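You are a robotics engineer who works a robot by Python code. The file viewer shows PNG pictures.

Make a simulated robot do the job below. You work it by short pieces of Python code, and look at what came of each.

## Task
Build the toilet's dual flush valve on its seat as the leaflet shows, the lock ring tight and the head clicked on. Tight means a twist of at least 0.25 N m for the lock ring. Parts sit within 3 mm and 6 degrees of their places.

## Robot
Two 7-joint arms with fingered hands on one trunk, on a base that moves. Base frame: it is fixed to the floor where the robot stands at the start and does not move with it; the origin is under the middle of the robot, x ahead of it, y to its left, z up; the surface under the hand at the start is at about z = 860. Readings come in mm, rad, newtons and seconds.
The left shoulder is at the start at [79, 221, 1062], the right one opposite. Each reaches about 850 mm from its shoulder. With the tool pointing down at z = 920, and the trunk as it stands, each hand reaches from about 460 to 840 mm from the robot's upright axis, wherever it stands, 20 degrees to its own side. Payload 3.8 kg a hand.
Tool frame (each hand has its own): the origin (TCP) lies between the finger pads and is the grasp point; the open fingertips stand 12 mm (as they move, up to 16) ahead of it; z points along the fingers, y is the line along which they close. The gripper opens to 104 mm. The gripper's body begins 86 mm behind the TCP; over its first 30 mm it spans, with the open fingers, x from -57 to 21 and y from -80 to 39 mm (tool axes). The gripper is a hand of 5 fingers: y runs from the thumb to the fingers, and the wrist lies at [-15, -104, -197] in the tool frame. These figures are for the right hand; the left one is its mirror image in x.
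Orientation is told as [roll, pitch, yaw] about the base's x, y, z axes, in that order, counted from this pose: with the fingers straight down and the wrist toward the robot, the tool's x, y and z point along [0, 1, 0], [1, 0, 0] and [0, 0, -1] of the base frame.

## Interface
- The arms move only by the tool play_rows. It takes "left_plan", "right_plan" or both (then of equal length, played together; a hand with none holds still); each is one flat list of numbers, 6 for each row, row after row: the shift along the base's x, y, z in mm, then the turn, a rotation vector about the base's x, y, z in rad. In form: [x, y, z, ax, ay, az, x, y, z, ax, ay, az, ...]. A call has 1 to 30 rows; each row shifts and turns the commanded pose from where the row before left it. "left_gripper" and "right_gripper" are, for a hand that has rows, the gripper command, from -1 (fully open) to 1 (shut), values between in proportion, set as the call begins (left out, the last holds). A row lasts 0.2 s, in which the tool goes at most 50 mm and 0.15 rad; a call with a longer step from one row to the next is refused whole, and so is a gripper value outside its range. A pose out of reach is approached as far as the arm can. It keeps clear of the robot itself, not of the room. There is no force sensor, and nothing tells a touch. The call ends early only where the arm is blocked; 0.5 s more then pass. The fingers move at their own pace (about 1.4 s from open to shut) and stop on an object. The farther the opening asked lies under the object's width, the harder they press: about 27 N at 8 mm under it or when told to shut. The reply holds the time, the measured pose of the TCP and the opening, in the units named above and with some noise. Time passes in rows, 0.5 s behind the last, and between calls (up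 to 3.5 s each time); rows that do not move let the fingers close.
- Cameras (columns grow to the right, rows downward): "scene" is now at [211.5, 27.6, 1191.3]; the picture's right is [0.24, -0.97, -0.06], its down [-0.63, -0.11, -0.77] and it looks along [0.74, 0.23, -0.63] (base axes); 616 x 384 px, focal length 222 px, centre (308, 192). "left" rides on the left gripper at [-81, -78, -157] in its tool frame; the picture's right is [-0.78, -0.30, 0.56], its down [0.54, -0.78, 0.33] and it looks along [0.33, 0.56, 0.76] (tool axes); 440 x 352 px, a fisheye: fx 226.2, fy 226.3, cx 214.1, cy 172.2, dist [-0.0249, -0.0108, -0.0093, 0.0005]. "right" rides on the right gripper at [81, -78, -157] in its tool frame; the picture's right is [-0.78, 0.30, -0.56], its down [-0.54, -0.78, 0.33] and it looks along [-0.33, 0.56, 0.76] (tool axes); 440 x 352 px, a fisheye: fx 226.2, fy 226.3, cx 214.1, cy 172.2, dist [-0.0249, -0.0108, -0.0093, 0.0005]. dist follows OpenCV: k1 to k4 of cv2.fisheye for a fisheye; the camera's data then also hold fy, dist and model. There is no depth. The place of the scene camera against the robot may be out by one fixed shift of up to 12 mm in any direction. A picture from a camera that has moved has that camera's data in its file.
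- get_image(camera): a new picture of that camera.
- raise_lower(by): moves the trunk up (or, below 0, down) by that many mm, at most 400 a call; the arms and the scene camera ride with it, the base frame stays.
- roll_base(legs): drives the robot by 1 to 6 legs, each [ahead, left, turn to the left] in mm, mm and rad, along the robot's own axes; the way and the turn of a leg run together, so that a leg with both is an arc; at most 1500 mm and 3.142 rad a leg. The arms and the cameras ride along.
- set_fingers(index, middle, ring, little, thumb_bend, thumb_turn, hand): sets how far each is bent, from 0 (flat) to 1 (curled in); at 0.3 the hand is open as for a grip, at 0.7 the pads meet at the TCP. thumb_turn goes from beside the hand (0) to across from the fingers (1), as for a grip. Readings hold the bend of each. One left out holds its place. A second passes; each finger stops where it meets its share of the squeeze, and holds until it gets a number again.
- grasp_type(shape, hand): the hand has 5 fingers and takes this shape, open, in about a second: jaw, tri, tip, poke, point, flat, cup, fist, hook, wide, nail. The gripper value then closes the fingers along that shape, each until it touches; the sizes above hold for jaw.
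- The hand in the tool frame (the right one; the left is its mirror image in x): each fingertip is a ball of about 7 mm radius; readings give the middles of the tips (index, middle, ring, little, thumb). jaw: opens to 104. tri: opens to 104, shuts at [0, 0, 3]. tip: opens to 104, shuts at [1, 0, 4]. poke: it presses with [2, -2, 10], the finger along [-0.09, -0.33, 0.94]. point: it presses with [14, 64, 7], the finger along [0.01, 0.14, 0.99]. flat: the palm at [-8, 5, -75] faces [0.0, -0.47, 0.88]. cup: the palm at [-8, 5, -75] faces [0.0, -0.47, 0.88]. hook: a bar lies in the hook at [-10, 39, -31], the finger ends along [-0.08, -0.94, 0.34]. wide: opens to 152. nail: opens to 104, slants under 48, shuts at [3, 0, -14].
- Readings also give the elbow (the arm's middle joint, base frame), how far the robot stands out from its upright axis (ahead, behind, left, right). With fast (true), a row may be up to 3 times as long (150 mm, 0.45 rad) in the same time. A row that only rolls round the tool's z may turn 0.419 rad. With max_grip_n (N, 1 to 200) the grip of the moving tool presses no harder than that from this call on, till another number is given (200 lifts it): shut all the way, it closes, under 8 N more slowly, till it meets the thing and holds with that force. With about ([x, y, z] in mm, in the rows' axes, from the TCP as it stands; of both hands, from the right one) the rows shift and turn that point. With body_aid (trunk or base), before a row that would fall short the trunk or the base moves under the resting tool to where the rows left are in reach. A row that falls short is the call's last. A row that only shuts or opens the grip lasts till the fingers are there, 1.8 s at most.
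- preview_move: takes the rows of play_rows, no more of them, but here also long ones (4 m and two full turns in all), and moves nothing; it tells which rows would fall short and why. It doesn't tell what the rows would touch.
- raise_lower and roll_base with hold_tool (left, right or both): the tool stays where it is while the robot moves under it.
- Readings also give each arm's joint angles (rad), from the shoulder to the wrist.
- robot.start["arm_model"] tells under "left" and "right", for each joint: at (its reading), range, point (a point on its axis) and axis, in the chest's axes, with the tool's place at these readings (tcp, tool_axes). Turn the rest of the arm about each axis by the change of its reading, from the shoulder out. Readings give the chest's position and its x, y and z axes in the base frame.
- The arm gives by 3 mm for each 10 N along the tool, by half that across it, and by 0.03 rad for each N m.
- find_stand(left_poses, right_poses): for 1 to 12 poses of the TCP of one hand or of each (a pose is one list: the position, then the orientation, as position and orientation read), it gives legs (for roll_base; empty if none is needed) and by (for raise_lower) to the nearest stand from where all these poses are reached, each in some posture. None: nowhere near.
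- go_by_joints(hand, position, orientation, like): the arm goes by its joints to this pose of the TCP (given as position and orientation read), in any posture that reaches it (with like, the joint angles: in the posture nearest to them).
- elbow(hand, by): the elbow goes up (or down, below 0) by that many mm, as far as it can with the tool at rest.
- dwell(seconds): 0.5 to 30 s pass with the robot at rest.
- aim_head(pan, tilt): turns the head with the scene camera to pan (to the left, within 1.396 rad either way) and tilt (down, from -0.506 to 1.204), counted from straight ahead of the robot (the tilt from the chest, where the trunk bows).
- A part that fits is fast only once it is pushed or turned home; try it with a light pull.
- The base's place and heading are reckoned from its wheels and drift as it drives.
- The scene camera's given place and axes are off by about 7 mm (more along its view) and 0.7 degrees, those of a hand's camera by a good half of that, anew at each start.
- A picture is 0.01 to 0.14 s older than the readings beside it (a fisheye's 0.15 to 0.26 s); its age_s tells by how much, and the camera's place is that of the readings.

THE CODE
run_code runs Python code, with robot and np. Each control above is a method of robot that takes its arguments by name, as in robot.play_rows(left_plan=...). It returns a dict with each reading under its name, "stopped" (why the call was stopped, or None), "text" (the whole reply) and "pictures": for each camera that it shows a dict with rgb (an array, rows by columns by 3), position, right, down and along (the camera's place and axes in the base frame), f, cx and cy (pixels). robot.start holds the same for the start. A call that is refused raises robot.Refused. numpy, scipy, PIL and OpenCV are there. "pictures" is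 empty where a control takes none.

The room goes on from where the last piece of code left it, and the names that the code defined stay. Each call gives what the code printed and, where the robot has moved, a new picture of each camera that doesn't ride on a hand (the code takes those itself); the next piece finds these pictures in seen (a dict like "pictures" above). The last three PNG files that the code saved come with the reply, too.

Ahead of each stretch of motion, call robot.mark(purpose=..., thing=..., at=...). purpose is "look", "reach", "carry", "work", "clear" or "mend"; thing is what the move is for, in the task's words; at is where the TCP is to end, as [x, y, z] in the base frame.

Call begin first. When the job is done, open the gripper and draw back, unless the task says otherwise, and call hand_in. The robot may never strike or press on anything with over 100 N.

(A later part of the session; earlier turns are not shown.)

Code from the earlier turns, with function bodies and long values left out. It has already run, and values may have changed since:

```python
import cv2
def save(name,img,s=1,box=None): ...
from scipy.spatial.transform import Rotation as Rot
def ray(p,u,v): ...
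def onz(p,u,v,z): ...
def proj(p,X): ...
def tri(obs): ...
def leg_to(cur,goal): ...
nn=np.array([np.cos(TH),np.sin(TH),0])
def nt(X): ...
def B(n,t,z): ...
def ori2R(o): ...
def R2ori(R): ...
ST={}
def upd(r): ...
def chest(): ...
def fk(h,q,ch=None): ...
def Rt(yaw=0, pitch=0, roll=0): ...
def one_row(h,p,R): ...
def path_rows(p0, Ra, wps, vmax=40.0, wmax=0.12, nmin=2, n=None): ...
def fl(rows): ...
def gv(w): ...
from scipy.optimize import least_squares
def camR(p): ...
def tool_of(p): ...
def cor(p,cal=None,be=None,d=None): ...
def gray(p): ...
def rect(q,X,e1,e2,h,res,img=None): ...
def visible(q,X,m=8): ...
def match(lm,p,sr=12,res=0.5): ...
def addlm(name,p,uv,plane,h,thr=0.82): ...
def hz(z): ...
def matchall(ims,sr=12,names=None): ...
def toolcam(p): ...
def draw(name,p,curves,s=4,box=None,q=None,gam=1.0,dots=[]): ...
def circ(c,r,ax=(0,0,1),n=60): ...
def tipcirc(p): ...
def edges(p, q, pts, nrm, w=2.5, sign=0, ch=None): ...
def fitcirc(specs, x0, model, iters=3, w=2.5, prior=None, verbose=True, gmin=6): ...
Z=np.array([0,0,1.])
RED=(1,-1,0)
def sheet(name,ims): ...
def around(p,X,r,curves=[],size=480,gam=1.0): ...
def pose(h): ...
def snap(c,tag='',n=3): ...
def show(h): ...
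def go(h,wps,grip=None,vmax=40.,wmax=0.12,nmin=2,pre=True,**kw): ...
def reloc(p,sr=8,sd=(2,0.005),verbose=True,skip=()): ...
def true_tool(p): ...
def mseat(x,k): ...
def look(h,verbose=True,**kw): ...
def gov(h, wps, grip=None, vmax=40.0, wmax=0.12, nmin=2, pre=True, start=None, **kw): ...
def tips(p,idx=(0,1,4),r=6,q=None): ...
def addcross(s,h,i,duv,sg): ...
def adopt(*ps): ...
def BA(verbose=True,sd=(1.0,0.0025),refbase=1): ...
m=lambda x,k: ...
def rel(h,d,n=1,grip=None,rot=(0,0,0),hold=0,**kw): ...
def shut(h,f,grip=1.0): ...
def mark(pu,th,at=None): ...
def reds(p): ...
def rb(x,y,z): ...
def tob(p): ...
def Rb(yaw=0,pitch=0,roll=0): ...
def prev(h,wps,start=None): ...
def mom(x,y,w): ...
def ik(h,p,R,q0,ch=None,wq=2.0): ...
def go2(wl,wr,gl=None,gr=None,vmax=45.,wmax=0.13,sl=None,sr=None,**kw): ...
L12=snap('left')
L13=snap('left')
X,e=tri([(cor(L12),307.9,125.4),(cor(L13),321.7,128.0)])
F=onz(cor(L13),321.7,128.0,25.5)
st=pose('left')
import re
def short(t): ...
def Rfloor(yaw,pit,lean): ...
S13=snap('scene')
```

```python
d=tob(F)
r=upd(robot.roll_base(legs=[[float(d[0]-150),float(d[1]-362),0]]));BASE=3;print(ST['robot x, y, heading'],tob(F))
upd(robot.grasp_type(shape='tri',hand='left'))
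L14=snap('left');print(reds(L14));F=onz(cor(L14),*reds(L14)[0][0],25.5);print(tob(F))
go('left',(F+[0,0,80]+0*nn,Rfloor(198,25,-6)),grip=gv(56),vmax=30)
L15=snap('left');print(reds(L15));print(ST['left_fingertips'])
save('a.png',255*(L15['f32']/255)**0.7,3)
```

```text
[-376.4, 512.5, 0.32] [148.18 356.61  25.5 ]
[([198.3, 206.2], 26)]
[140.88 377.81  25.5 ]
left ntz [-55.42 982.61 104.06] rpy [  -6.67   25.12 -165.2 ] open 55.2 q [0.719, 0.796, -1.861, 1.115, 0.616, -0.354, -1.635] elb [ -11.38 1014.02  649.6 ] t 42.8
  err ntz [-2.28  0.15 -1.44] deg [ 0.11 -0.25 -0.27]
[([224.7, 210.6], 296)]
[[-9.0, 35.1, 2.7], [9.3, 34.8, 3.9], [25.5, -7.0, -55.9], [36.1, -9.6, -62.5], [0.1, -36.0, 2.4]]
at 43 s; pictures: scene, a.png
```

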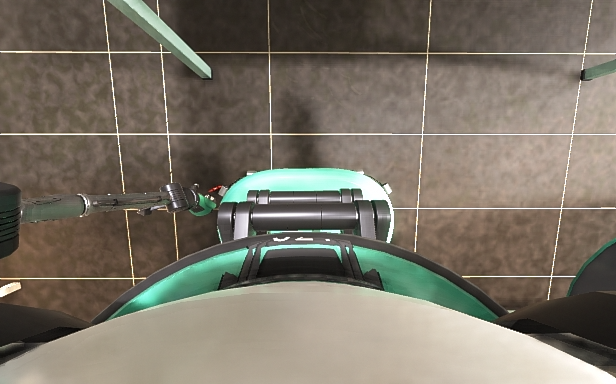

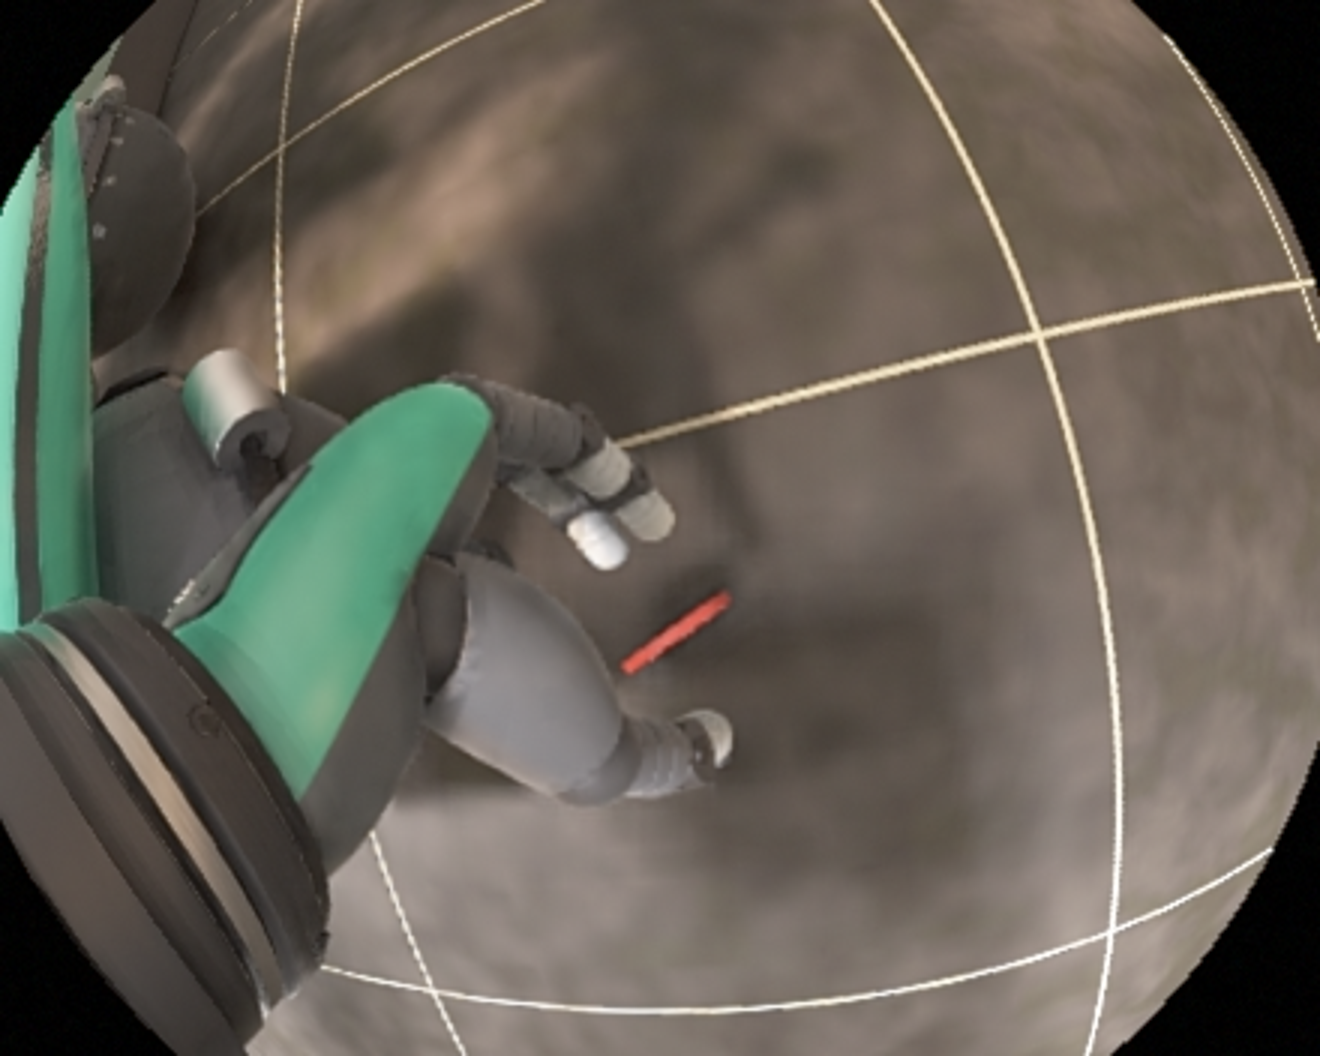

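```python
def sil_disc(q,c,ax,ro,ri,th,box,ss=8,blur=0.8):
    W,H=(box[2]-box[0])*ss,(box[3]-box[1])*ss;ax=np.array(ax)/np.linalg.norm(ax)
    f=lambda P_:np.round(((proj(q,P_)-box[:2]+0.5)*ss-0.5)*16).astype(np.int32)
    M=np.zeros((H,W),np.uint8);cv2.fillConvexPoly(M,cv2.convexHull(f(np.vstack([circ(c+ax*th/2,ro,ax,90),circ(c-ax*th/2,ro,ax,90)]))),255,cv2.LINE_AA,4)
    if ri:
        A=np.zeros_like(M);Bm=np.zeros_like(M);cv2.fillPoly(A,[f(circ(c+ax*th/2,ri,ax))],255,cv2.LINE_AA,4);cv2.fillPoly(Bm,[f(circ(c-ax*th/2,ri,ax))],255,cv2.LINE_AA,4)
        M=M-np.minimum(M,np.minimum(A,Bm))
    return cv2.GaussianBlur(cv2.resize(M.astype(np.float32)/255,(W//ss,H//ss),interpolation=cv2.INTER_AREA),(0,0),blur)
def redness(p,box):
    f=p['f32'][box[1]:box[3],box[0]:box[2]];r=f[...,0]-f[...,1];bg=np.median(r);return np.clip((r-bg)/(np.percentile(r,99)-bg),-0.2,1)
def fit_standing(p,x0,free=(0,1,2,3,4)):
    q=cor(p);u,v=proj(q,[x0[0],x0[1],x0[4]])[0];box=np.array([u-36,v-36,u+36,v+36]).astype(int);T=redness(p,box)
    def full(y): x=np.array(x0,float);x[list(free)]=y;return x
    def model(x): return sil_disc(q,np.array([x[0],x[1],x[4]]),B(np.cos(np.radians(x[2])),np.sin(np.radians(x[2])),0),25.5,10,x[3],box)
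    s=least_squares(lambda y:(model(full(y-1000))-T).ravel(),np.array(x0)[list(free)]+1000,diff_step=2e-4);x=full(s.x-1000)
    print(x,'rb',tob([x[0],x[1],x[4]]),s.cost);return x
F=onz(cor(L15),224.7,210.6,25.5)
x=fit_standing(L15,[F[0],F[1],18,3,25.5]);x=fit_standing(L15,[F[0],F[1],18,3,25.5],(0,1,2,3))
F=np.array([x[0],x[1],25.5]);AX=B(np.cos(np.radians(x[2])),np.sin(np.radians(x[2])),0)
p,R=tool_of(L15);print('seal in tool',R.T@(F-p),'axis in tool',R.T@AX)
q,C=tipcirc(L15);sheet('a.png',[draw(None,L15,C,8,(170,140,270,280),q,0.7),draw(None,L15,[circ(F,25.5,AX)],8,(170,140,270,280),gam=0.7)])
```

```text
[-347.21  899.18   22.89    4.55   24.59] rb [149.22 358.12  24.59] 1.8384002
[-347.39  899.42   22.87    4.52   25.5 ] rb [149.12 358.41  25.5 ] 1.8893831
seal in tool [29.89 28.65 70.34] axis in tool [-0.09 -0.9   0.43]
at 43 s; pictures: a.png
```

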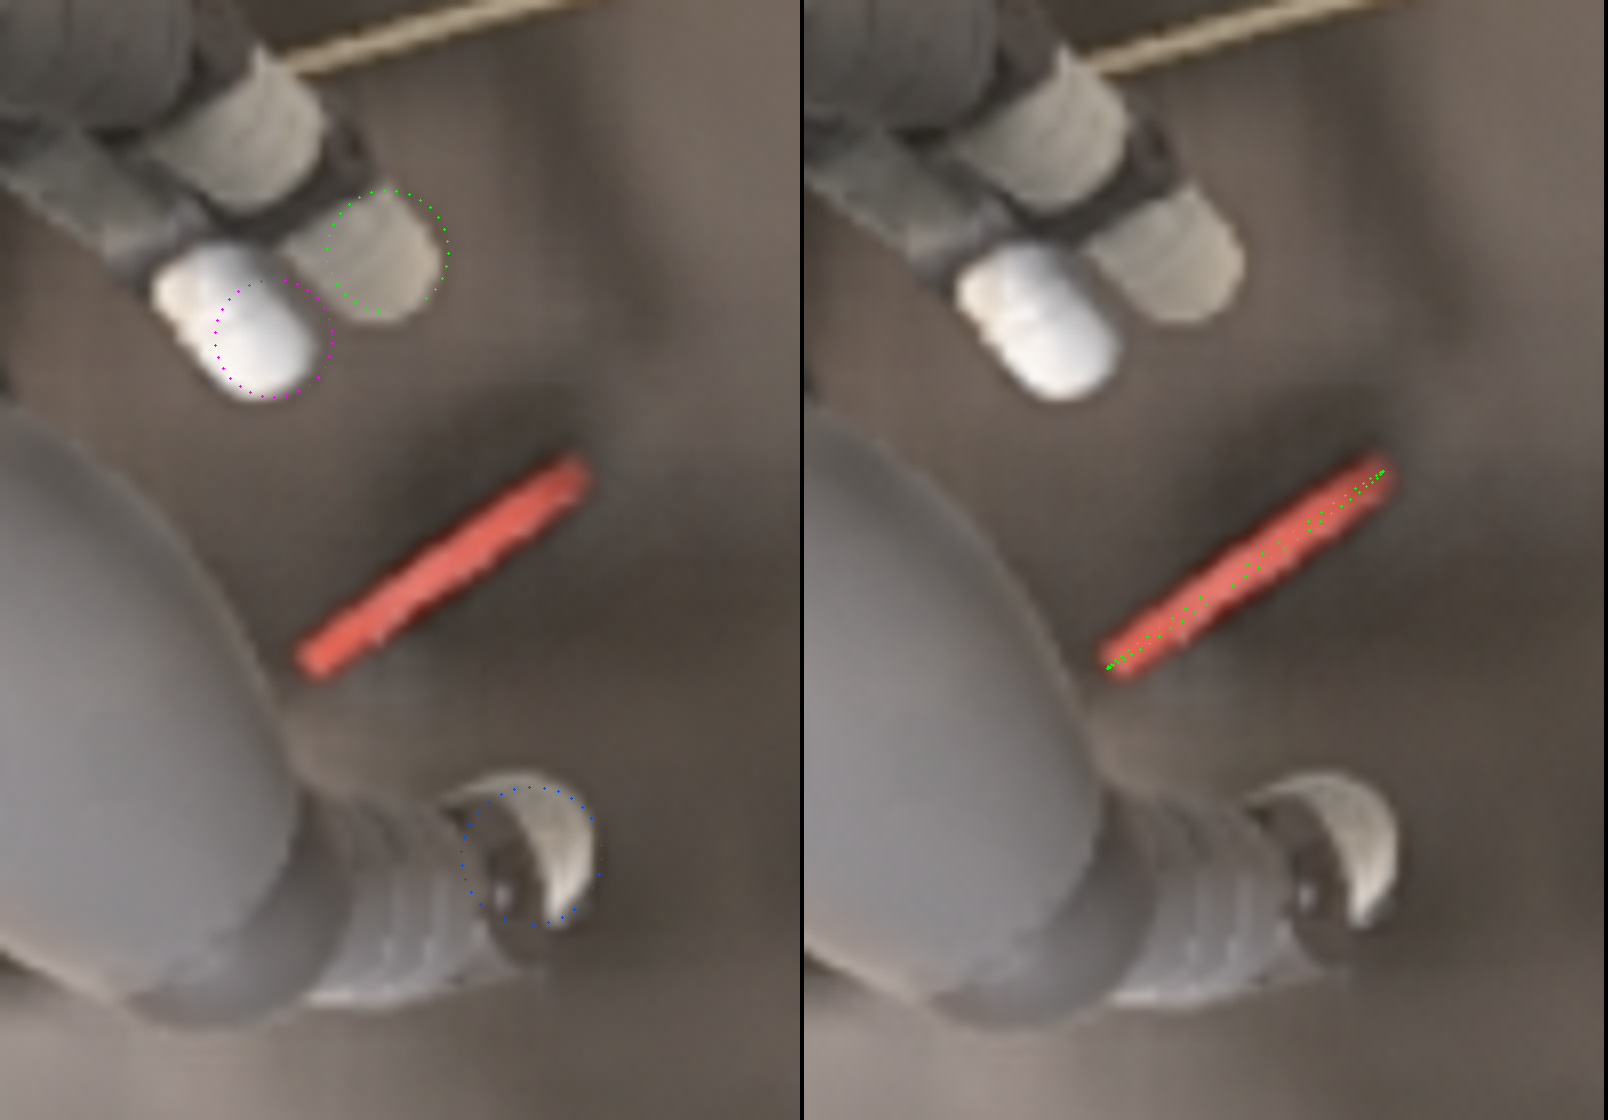

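```python
Rg=Rfloor(203,25,-6)
upv=Rot.from_rotvec(np.radians(-6)*(-AX)).apply(Z);print(upv,tob(rb(0,0,0)+upv))
mid=F+16*upv;PG=mid-Rg@np.array([0,0,3.5]);print(tob(PG))
go('left',[(PG+[0,0,40],Rg),(PG+[0,0,12],Rg)],grip=gv(44),vmax=12,wmax=0.05)
L16=snap('left');x=fit_standing(L16,x,(0,1,2));F2=np.array([x[0],x[1],25.5]);fit_standing(L16,x,(0,1,2,4))
p,R=tool_of(L16);print('mid in tool',R.T@(F2+16*upv-p),ST['left_fingertips'])
draw('a.png',L16,[circ(F2,25.5,AX)],8,(170,140,280,280),gam=0.7);
```

```text
[ 0.07 -0.08  0.99] [ 0.04 -0.1   0.99]
[148.54 355.99  44.57]
left ntz [-44.31 965.58  64.3 ] rpy [  -5.42   23.87 -159.63] open 43.5 q [0.752, 0.581, -1.991, 0.794, 1.168, -0.216, -1.97] elb [  0.15 962.95 614.2 ] t 44.6
  err ntz [1.18 4.87 7.73] deg [-1.36  0.55 -0.22]
[-347.51  899.26   22.52    4.52   25.5 ] rb [148.92 358.2   25.5 ] 7.472695
[-346.45  897.49   22.68    4.52   18.5 ] rb [149.37 356.18  18.5 ] 5.8859854
mid in tool [ 5.71 10.66 19.86] [[-9.1, 28.9, 3.8], [9.2, 28.6, 4.6], [25.5, -6.8, -55.2], [36.3, -7.2, -62.5], [-0.7, -30.5, 2.8]]
at 45 s; pictures: scene, a.png
```

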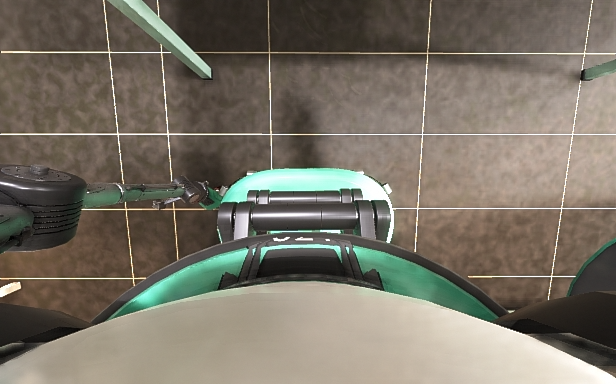

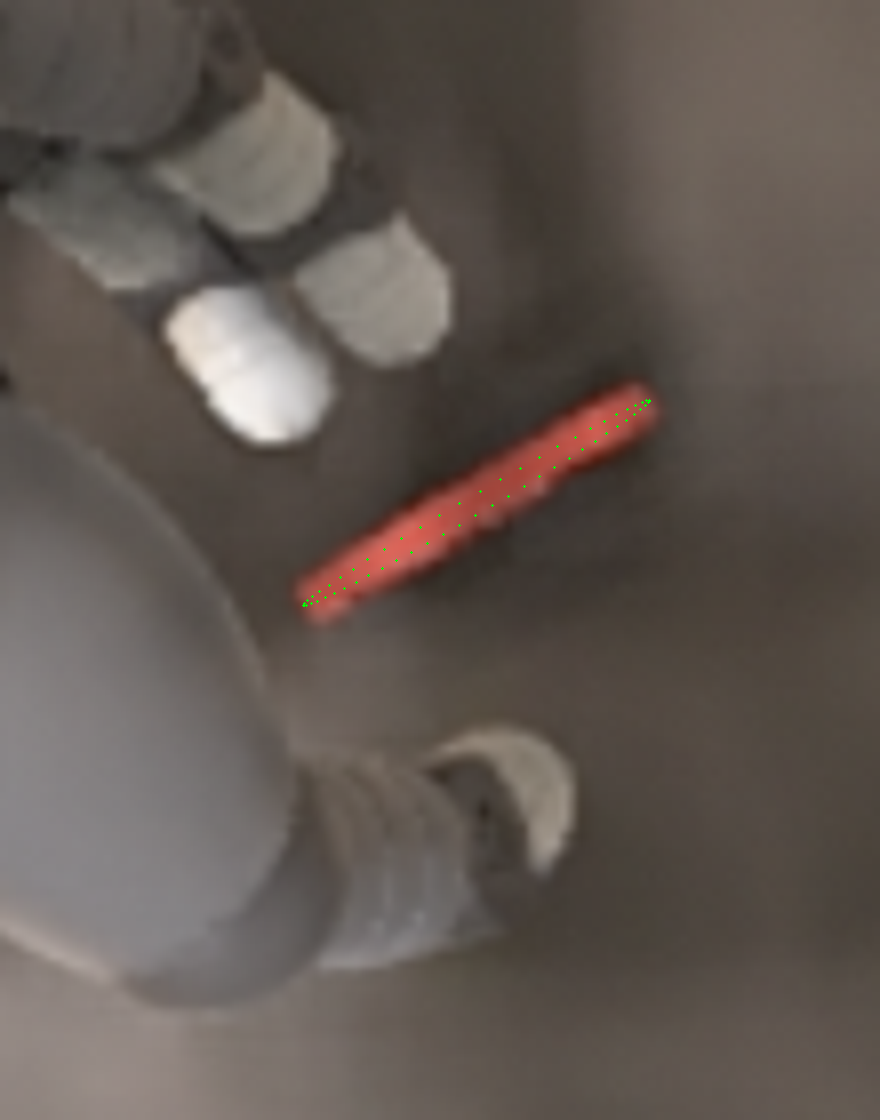

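```python
def ends(p):
    # length and centre of the edge-on seal from the half-level contour
    q=cor(p);u,v=proj(q,F)[0];box=np.array([u-36,v-36,u+36,v+36]).astype(int);T=redness(p,box)
    T=cv2.resize(T.astype(np.float32),None,fx=10,fy=10,interpolation=cv2.INTER_CUBIC);ys,xs_=np.nonzero(T>0.45)
    Pn=np.c_[xs_,ys]/10.+box[:2]-0.45;c=Pn.mean(0);e=np.linalg.svd(Pn-c,full_matrices=False)[2][0];s=(Pn-c)@e
    a,b=c+e*np.percentile(s,0.05),c+e*np.percentile(s,99.95);ra,rb_=ray(q,*a),ray(q,*b);half=np.arccos(ra@rb_)/2
    d=ra+rb_;d/=np.linalg.norm(d);X=q['position']+d*25.6/np.sin(half);print('px',np.linalg.norm(a-b).round(2),'centre by size',tob(X),'on z',tob(q['position']+d*(25.5-q['position'][2])/d[2]));return q['position']+d*(25.5-q['position'][2])/d[2]
L17=snap('left');show('left')
for p in(L15,L16,L17): ends(p);print('   tool',tob(tool_of(p)[0]))
```

```text
left ntz [-44.31 965.58  64.3 ] rpy [  -5.42   23.87 -159.63] open 43.5 q [0.752, 0.581, -1.991, 0.794, 1.168, -0.216, -1.97] elb [  0.15 962.95 614.2 ] t 44.6
px 41.71 centre by size [149.42 356.82  20.77] on z [148.99 358.17  25.5 ]
   tool [138.53 377.77 104.06]
px 49.61 centre by size [148.91 356.9   21.52] on z [148.65 358.01  25.5 ]
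   tool [149.68 360.76  64.3 ]
px 49.6 centre by size [148.92 356.88  21.46] on z [148.65 358.01  25.5 ]
   tool [149.68 360.76  64.3 ]
at 45 s; pictures: none, as the robot has not moved
```

```python
CMD=(PG+[0,0,12],Rg)
F=rb(148.8,357.6,23.5);mid=F+16*upv;PG=mid-Rg@np.array([0,0,3.5]);print(tob(PG))
d=PG-CMD[0]
print(robot.preview_move(left_plan=fl([np.r_[d/4,0,0,0]]*4))['text'])
r=rel('left',d,4,grip=gv(36),hold=2);print(r['text']);CMD=(PG,Rg)
L18=snap('left');p,R=show('left');print(tob(p));F2=ends(L18);F2[2]=23.5
print('mid in tool',R.T@(F2+16*upv-p),ST['left_fingertips'])
draw('a.png',L18,[],8,(170,140,280,280),gam=0.7);
```

```text
[148.22 355.18  42.57]
every row is in reach
left fingertips at the last pose, as now bent (base frame): [[-371.0, 889.0, 30.0], [-359.0, 875.0, 28.0], [-338.0, 863.0, 95.0], [-332.0, 853.0, 100.0], [-324.0, 915.0, 55.0]]
clock: 45.8
left_position: [-345.1, 901.7, 54.2]
left_orientation: [-0.075, 0.413, -2.46]
left_opening: 35.1
left_shape: tri
left_bend: [0.56, 0.57, 0.95, 0.96, 0.56, 1.0]
left_fingertips: [[-9.1, 24.9, 4.1], [9.0, 24.5, 4.2], [25.5, -6.8, -55.2], [36.3, -7.2, -62.5], [0.4, -25.1, 3.5]]
left_joint angles: [0.702, 0.524, -1.916, 0.656, 1.508, -0.208, -2.37]
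left_elbow: [-308.3, 897.0, 605.5]
right_position: [93.9, 355.3, 967.6]
right_orientation: [0.0, -0.351, 0.664]
right_opening: 78.8
right_shape: tri
right_bend: [0.39, 0.39, 0.95, 0.96, 0.4, 0.99]
right_fingertips: [[9.3, 47.1, 4.5], [-8.7, 46.8, 4.7], [-25.2, -6.5, -57.1], [-36.0, -6.8, -62.2], [-0.2, -48.3, 3.7]]
right_joint angles: [2.059, 2.072, -0.51, 2.323, -0.922, 1.241, -2.951]
right_elbow: [-199.3, 60.5, 903.7]
left joints allow a turn about the tool's z of: [0.349, 0.0]
trunk travel left (down, up): [0.0, 456.0]
robot x, y, heading: [-376.2, 512.3, 0.32]
stands out: [460.0, 366.0, 406.0, 561.0]
chest position: [-265.4, 549.9, 890.7]
chest axes: [[0.8147, 0.271, -0.5127], [-0.3153, 0.949, 0.0005], [0.4867, 0.1612, 0.8586]]
head pan, tilt: [0.0, 1.148]
left ntz [-43.43 966.03  53.67] rpy [  -4.35   23.65 -159.3 ] open 35.1 q [0.702, 0.524, -1.916, 0.656, 1.508, -0.208, -2.37] elb [ -8.59 948.46 605.5 ] t 45.8
[150.59 361.3   53.67]
px 52.58 centre by size [147.91 358.31  24.26] on z [147.83 358.7   25.5 ]
mid in tool [ 4.01  8.87 11.4 ] [[-9.1, 24.9, 4.1], [9.0, 24.5, 4.2], [25.5, -6.8, -55.2], [36.3, -7.2, -62.5], [0.4, -25.1, 3.5]]
at 46 s; pictures: scene, a.png
```

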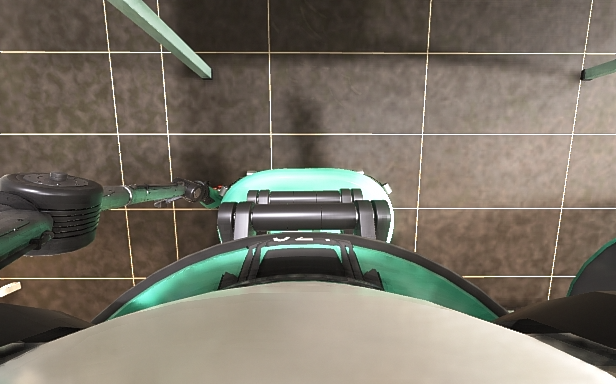

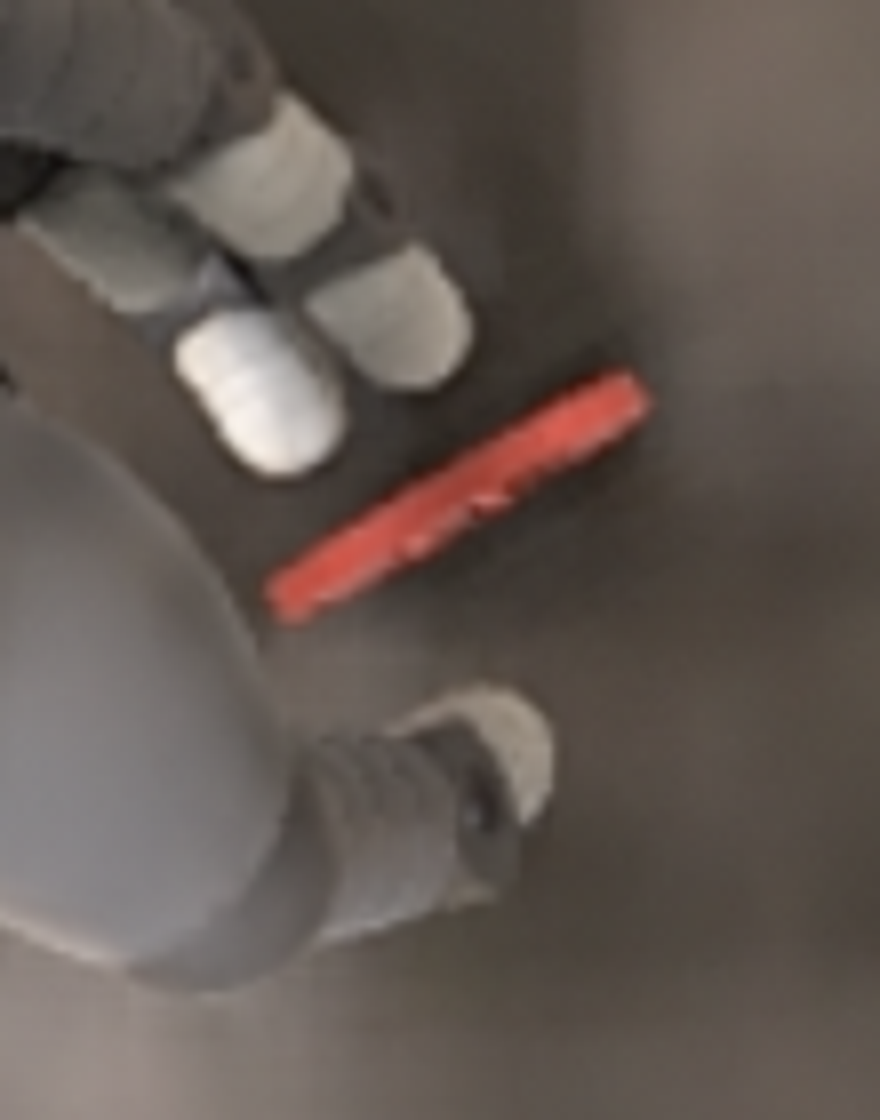

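```python
need=R@(np.array([4.0,8.9,11.4])-[0,0,3.5]);print(tob(rb(0,0,0)+need))
d=rb(-2.5,-2,-7)-rb(0,0,0)
print(robot.preview_move(left_plan=fl([np.r_[d/3,0,0,0]]*3))['text'])
r=rel('left',d,3,hold=3);CMD=(CMD[0]+d,Rg)
L19=snap('left');p,R=show('left');print(tob(p),'cmd',tob(CMD[0]));F2=ends(L19);F2[2]=24
print('mid in tool',R.T@(F2+16*upv-p));print([l for l in r['text'].split('\n') if 'short' in l or 'allow' in l])
draw('a.png',L19,[],8,(170,140,280,280),gam=0.7);
```

```text
[ -3.35  -4.9  -11.06]
every row is in reach
left fingertips at the last pose, as now bent (base frame): [[-370.0, 888.0, 25.0], [-358.0, 875.0, 23.0], [-340.0, 861.0, 88.0], [-334.0, 850.0, 94.0], [-329.0, 910.0, 46.0]]
left ntz [-42.85 965.84  44.14] rpy [  -4.31   23.48 -159.04] open 35.5 q [0.634, 0.457, -1.752, 0.506, 1.689, -0.25, -2.688] elb [-22.51 926.33 593.3 ] t 47.1
[151.17 361.12  44.14] cmd [145.75 353.27  35.57]
px 53.49 centre by size [148.41 356.56  19.19] on z [148.01 358.6   25.5 ]
mid in tool [3.06 5.17 2.14]
["left joints allow a turn about the tool's z of: [0.349, -0.175]"]
at 47 s; pictures: scene, a.png
```

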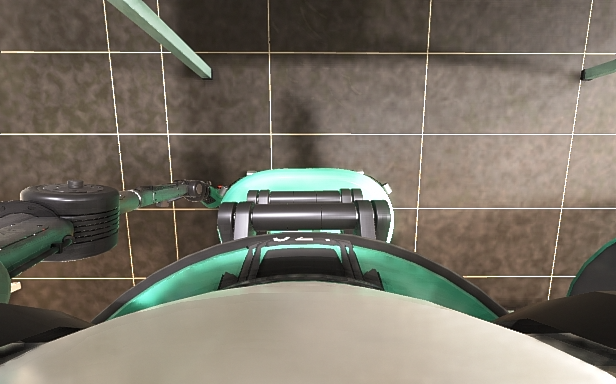

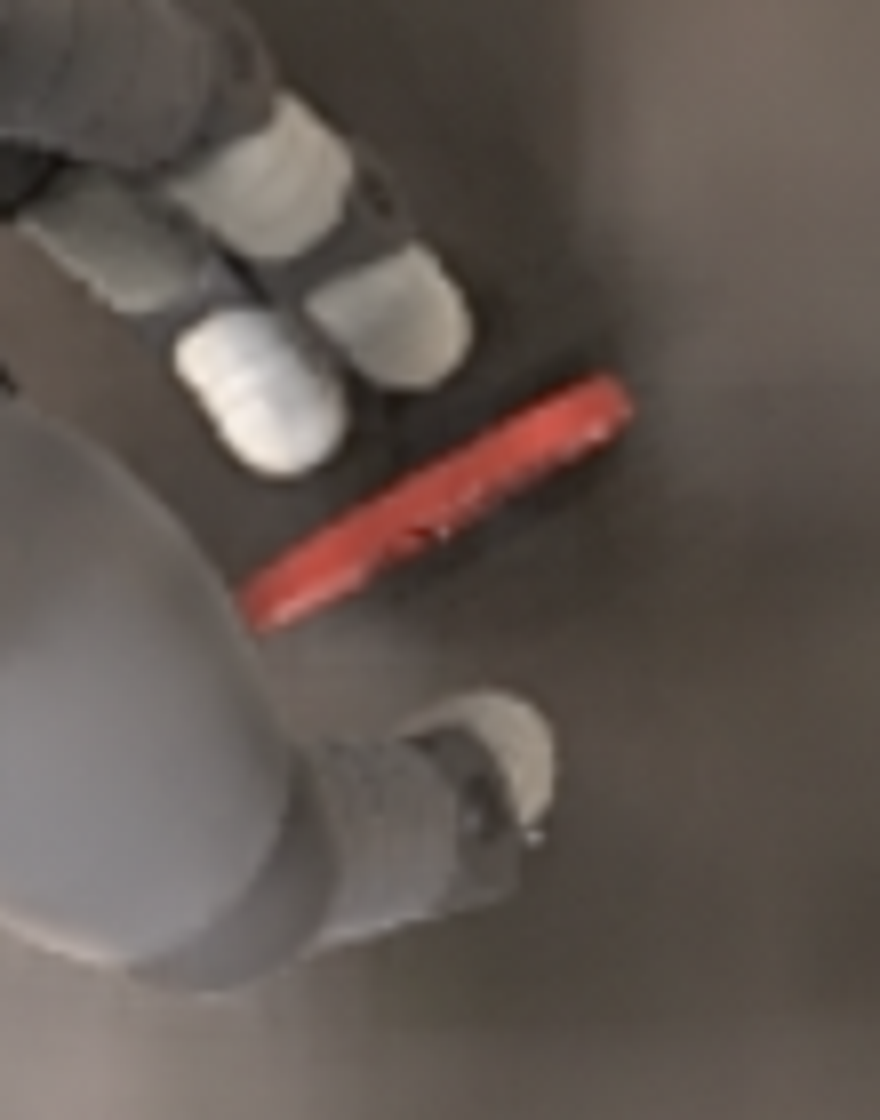

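```python
S19=snap('scene')
sheet('a.png',[draw(None,S19,[],9,(150,160,250,240),gam=0.6)])
save('b.png',255*(L19['f32']/255)**0.7,3)
print('sensor',tob(tri([(cor(L15),80,138),(cor(S19),222,190)])[0]))
print([tob(x) for x in fk('left',ST['left_joint angles'])[2]])
```

```text
sensor [111.82 294.79 170.12]
[array([150.99, 152.98, 870.66]), array([150.94, 221.98, 870.71]), array([158.47, 260.68, 792.48]), array([172.  , 324.87, 596.67]), array([177.61, 349.68, 490.65]), array([179.51, 340.47, 267.82]), array([166.37, 338.88, 214.4 ])]
at 47 s; pictures: a.png, b.png
```

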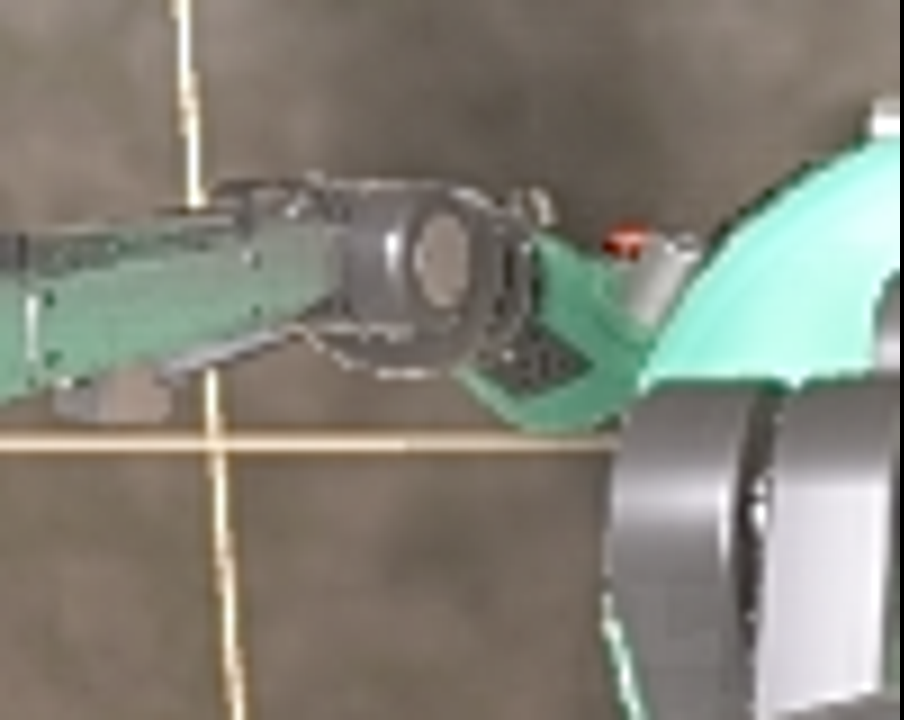

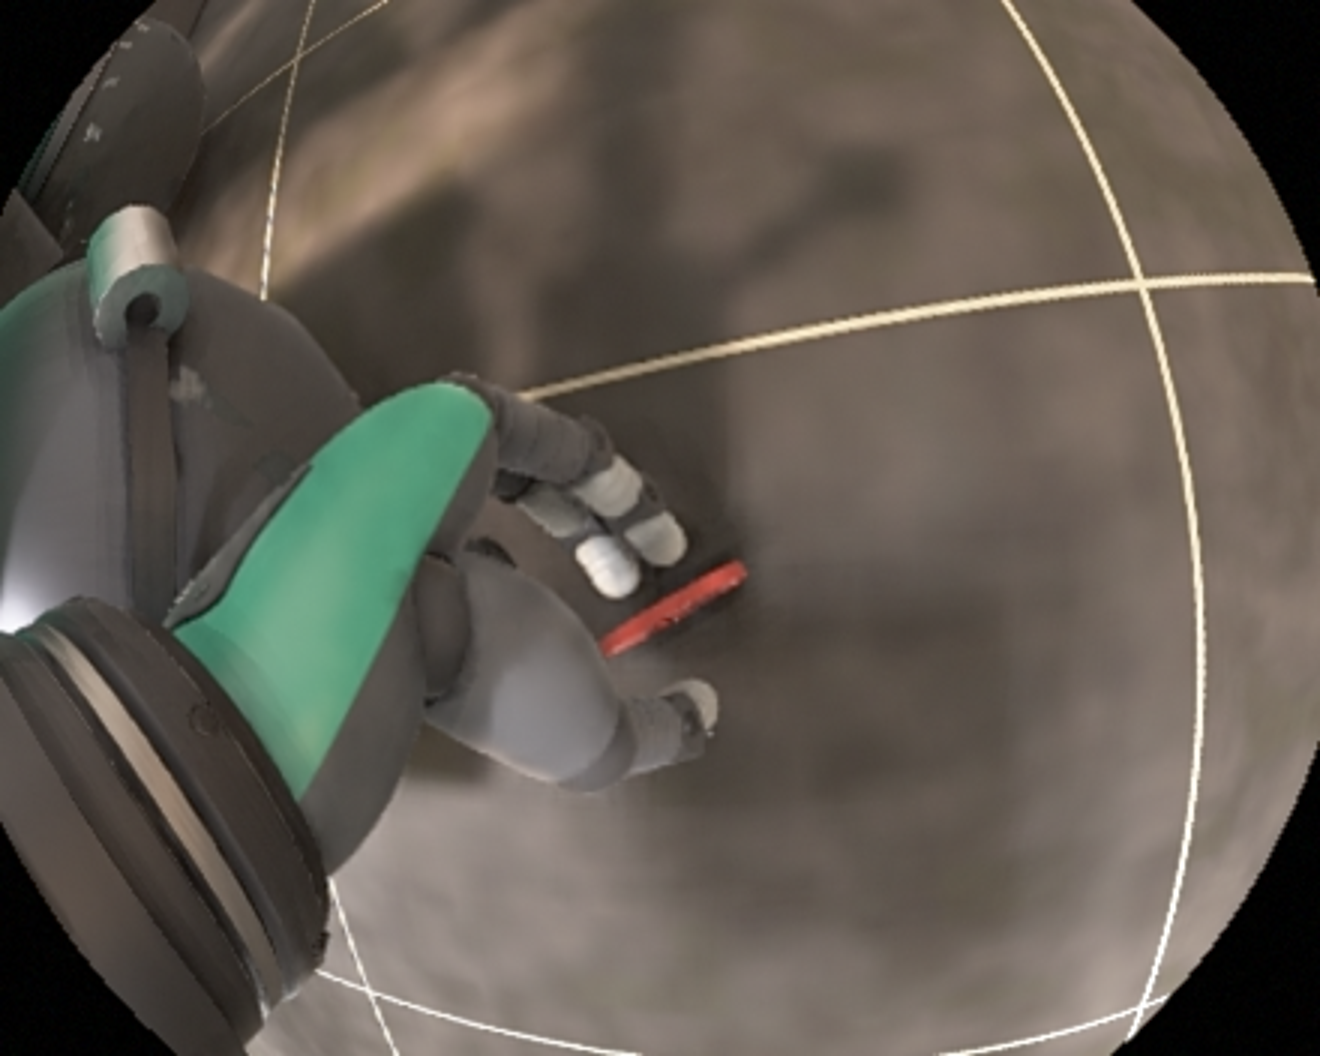

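```python
Rg2=Rfloor(203,24.5,-2);rv=Rot.from_matrix(Rg2@Rg.T).as_rotvec()
r=rel('left',[0,0,0],3,rot=rv,hold=2);Rg=Rg2
L20=snap('left');p,R=show('left');print(tob(p));F2=ends(L20) ;F2=rb(148.2,358.3,24)
print('mid in tool',R.T@(F2+16*upv-p));print([l for l in r['text'].split('\n') if 'short' in l or 'allow' in l])
tp=np.array(ST['left_fingertips'])[[0,1,4]]@R.T+p
print('tips from plate, height',(tp-F2)@AX,tp[:,2])
draw('a.png',L20,[circ(F2,25.5,AX)],8,(170,140,280,280),gam=0.7);
```

```text
left ntz [-41.39 963.42  43.15] rpy [  -1.1    23.31 -157.48] open 35.5 q [0.576, 0.435, -1.553, 0.433, 1.841, -0.281, -3.023] elb [-30.48 922.67 591.3 ] t 48.2
[152.66 358.79  43.15]
px 55.98 centre by size [149.02 358.95  26.36] on z [149.09 358.63  25.5 ]
mid in tool [0.43 5.23 1.27]
["left joints allow a turn about the tool's z of: [0.524, 0.0]"]
tips from plate, height [-16.95 -16.52  30.47] [29.69 29.44 51.15]
at 48 s; pictures: scene, a.png
```

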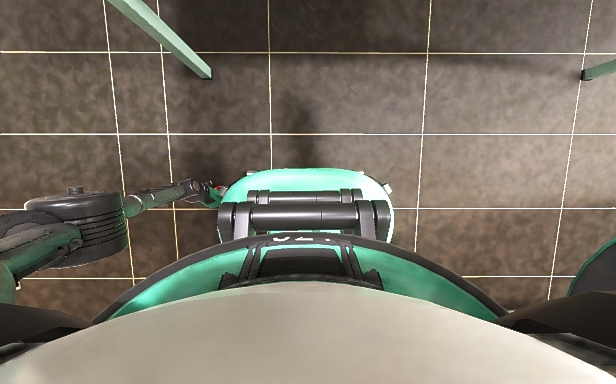

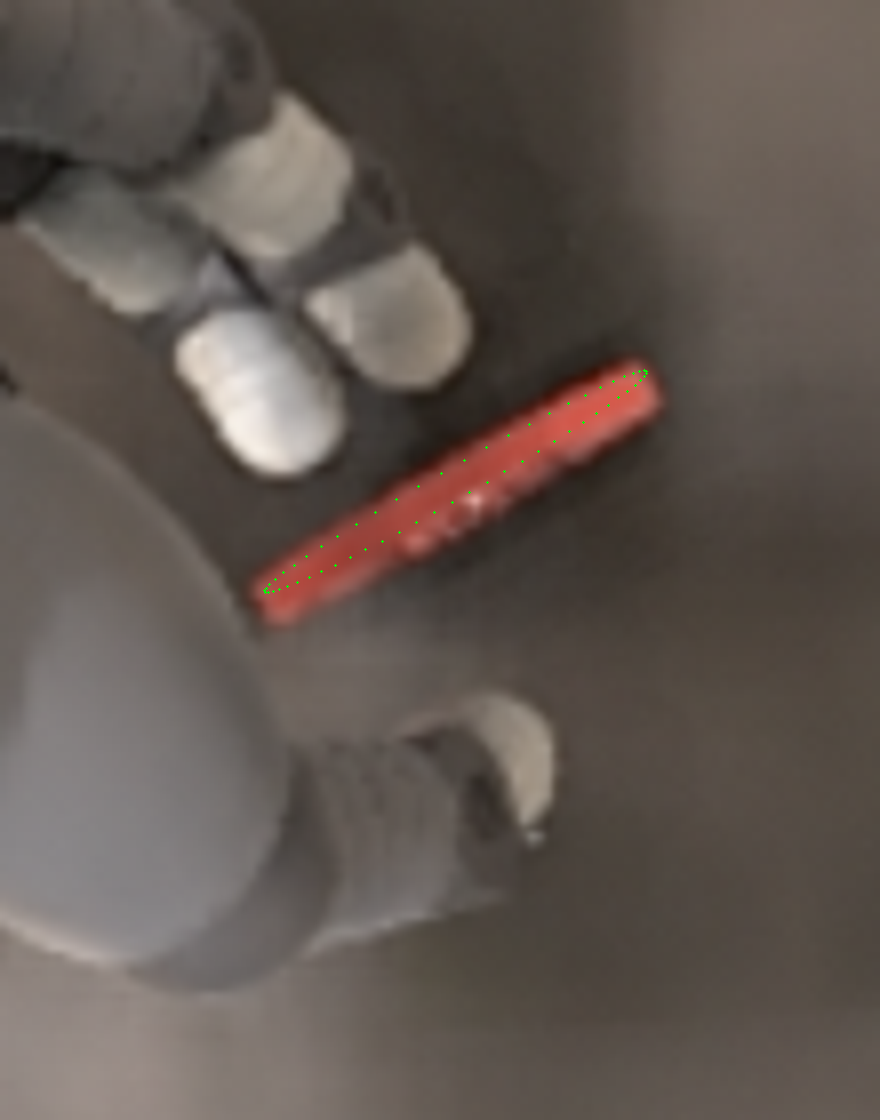

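```python
F2=rb(149.0,358.5,24.5)
r=upd(robot.set_fingers(index=0.605,middle=0.61,thumb_bend=0.70,hand='left'))
L21=snap('left');p,R=show('left');print(tob(p),ST['left_bend'],ST['left_fingertips'])
tp=np.array(ST['left_fingertips'])[[0,1,4]]@R.T+p
print('tips from plate, height',(tp-F2)@AX,tp[:,2])
draw('a.png',L21,[circ(F2,25.5,AX)],8,(170,140,280,280),gam=0.7);
```

```text
left ntz [-41.43 963.46  43.07] rpy [  -1.09   23.3  -157.51] open 13.9 q [0.574, 0.435, -1.553, 0.433, 1.841, -0.281, -3.025] elb [-30.48 922.67 591.3 ] t 49.1
[152.59 358.74  43.07] [0.6, 0.61, 0.95, 0.96, 0.69, 1.0] [[-6.0, 19.5, 3.8], [11.4, 19.2, 3.8], [25.5, -6.8, -55.2], [35.6, -8.2, -61.9], [-1.3, -8.5, 3.1]]
tips from plate, height [-12.94 -12.65  12.5 ] [31.97 31.78 43.6 ]
at 49 s; pictures: scene, a.png
```

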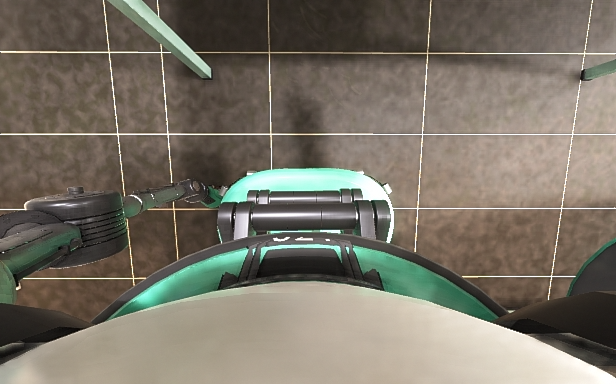

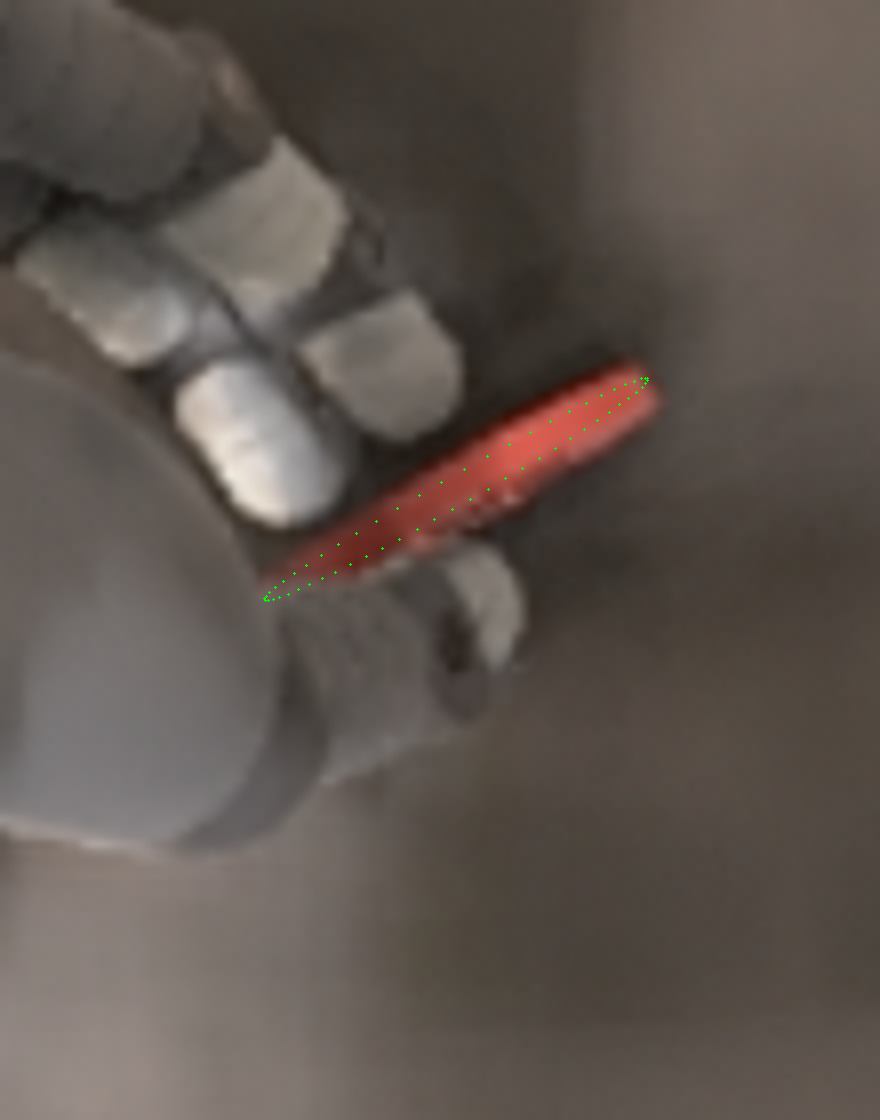

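```python
shut('left',12)
L22=snap('left');p,R=show('left')
draw('a.png',L22,[],8,(170,140,280,280),gam=0.7);
```

```text
open 4.2 [[-7.9, 12.4, 3.8], [8.8, 13.0, 3.0], [24.9, -7.4, -59.7], [35.6, -7.8, -65.3], [-0.3, -2.1, 2.5]] [0.67, 0.66, 0.98, 0.99, 0.7, 1.0]
left ntz [-42.83 963.15  42.16] rpy [  -0.86   23.27 -157.41] open 4.2 q [0.574, 0.436, -1.552, 0.436, 1.843, -0.281, -3.026] elb [-32.28 922.63 594.7 ] t 50.4
at 50 s; pictures: scene, a.png
```

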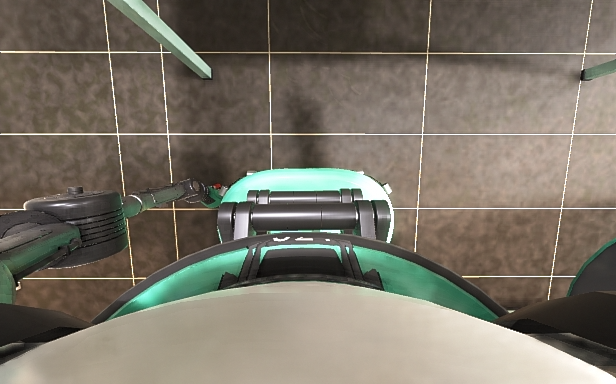

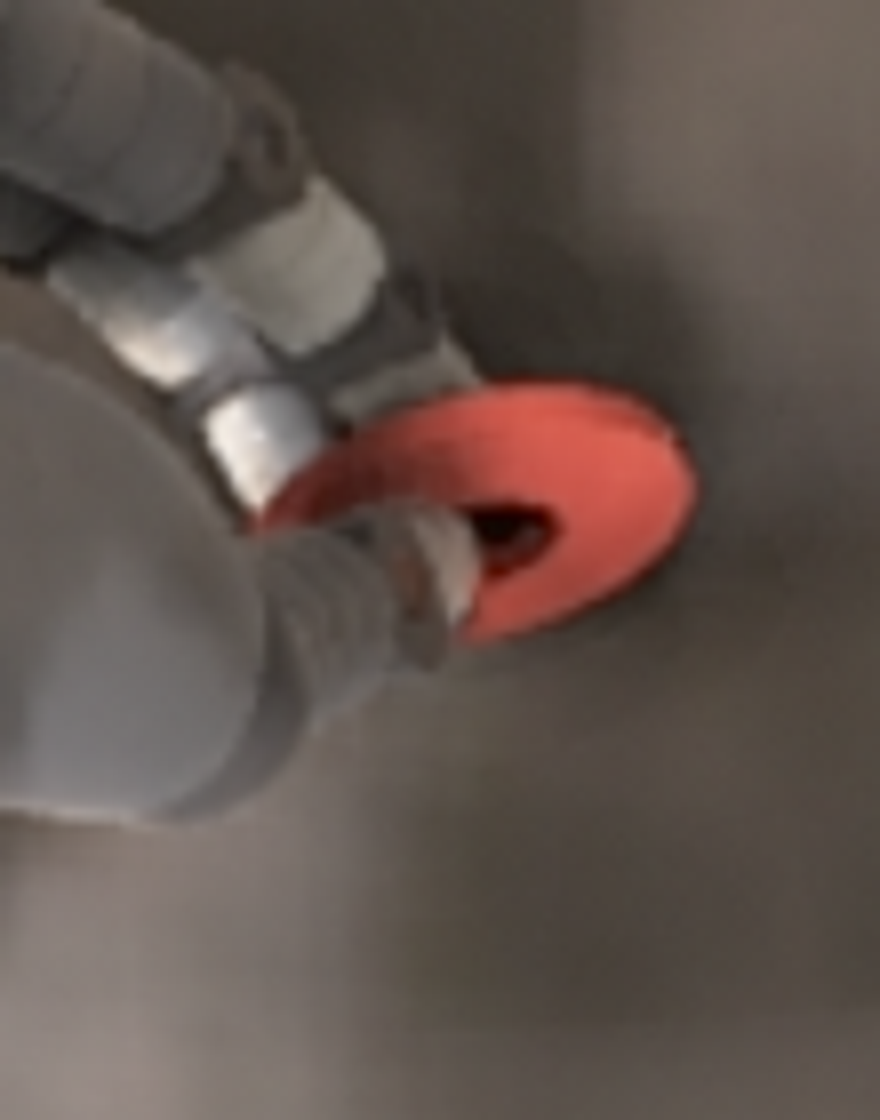

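```python
def fit_held(p,x0,arcs,r=25.5,verbose=True):
    # front face of the seal in the tool frame: centre xyz, tilt about x and z
    q=toolcam(p);q['id']=p['id']
    def m(x,k):
        ax=Rot.from_euler('xz',x[3:5],degrees=True).apply([0,-1,0]);return x[:3],(r if k=='o' else 10.),ax
    x=fitcirc([(p,k,dict(q=q,ch=RED,sign=-1 if k=='o' else 1,arc=a,w=4)) for k,a in arcs],x0,m,iters=4,verbose=verbose)
    return x,[circ(*m(x,k)) for k in 'oi'],q
d=rb(0,14,45)-rb(0,0,0)
r=rel('left',d*0.3,2);r=rel('left',d*0.7,3);show('left');print(ST['left_fingertips'])
L23=snap('left')
sheet('a.png',[draw(None,p,[],8,(180,160,280,260),gam=0.7) for p in(L22,L23)])
```

```text
left ntz [-46.65 970.62  82.69] rpy [  -2.2    24.15 -157.92] open 4.1 q [0.735, 0.707, -1.908, 0.948, 1.0, -0.202, -1.894] elb [ -4.59 995.2  633.8 ] t 52.4
[[-8.9, 10.9, 3.7], [8.6, 12.8, 2.6], [24.5, -3.6, -65.8], [36.8, -5.4, -71.3], [0.4, -3.8, 1.5]]
at 52 s; pictures: scene, a.png
```

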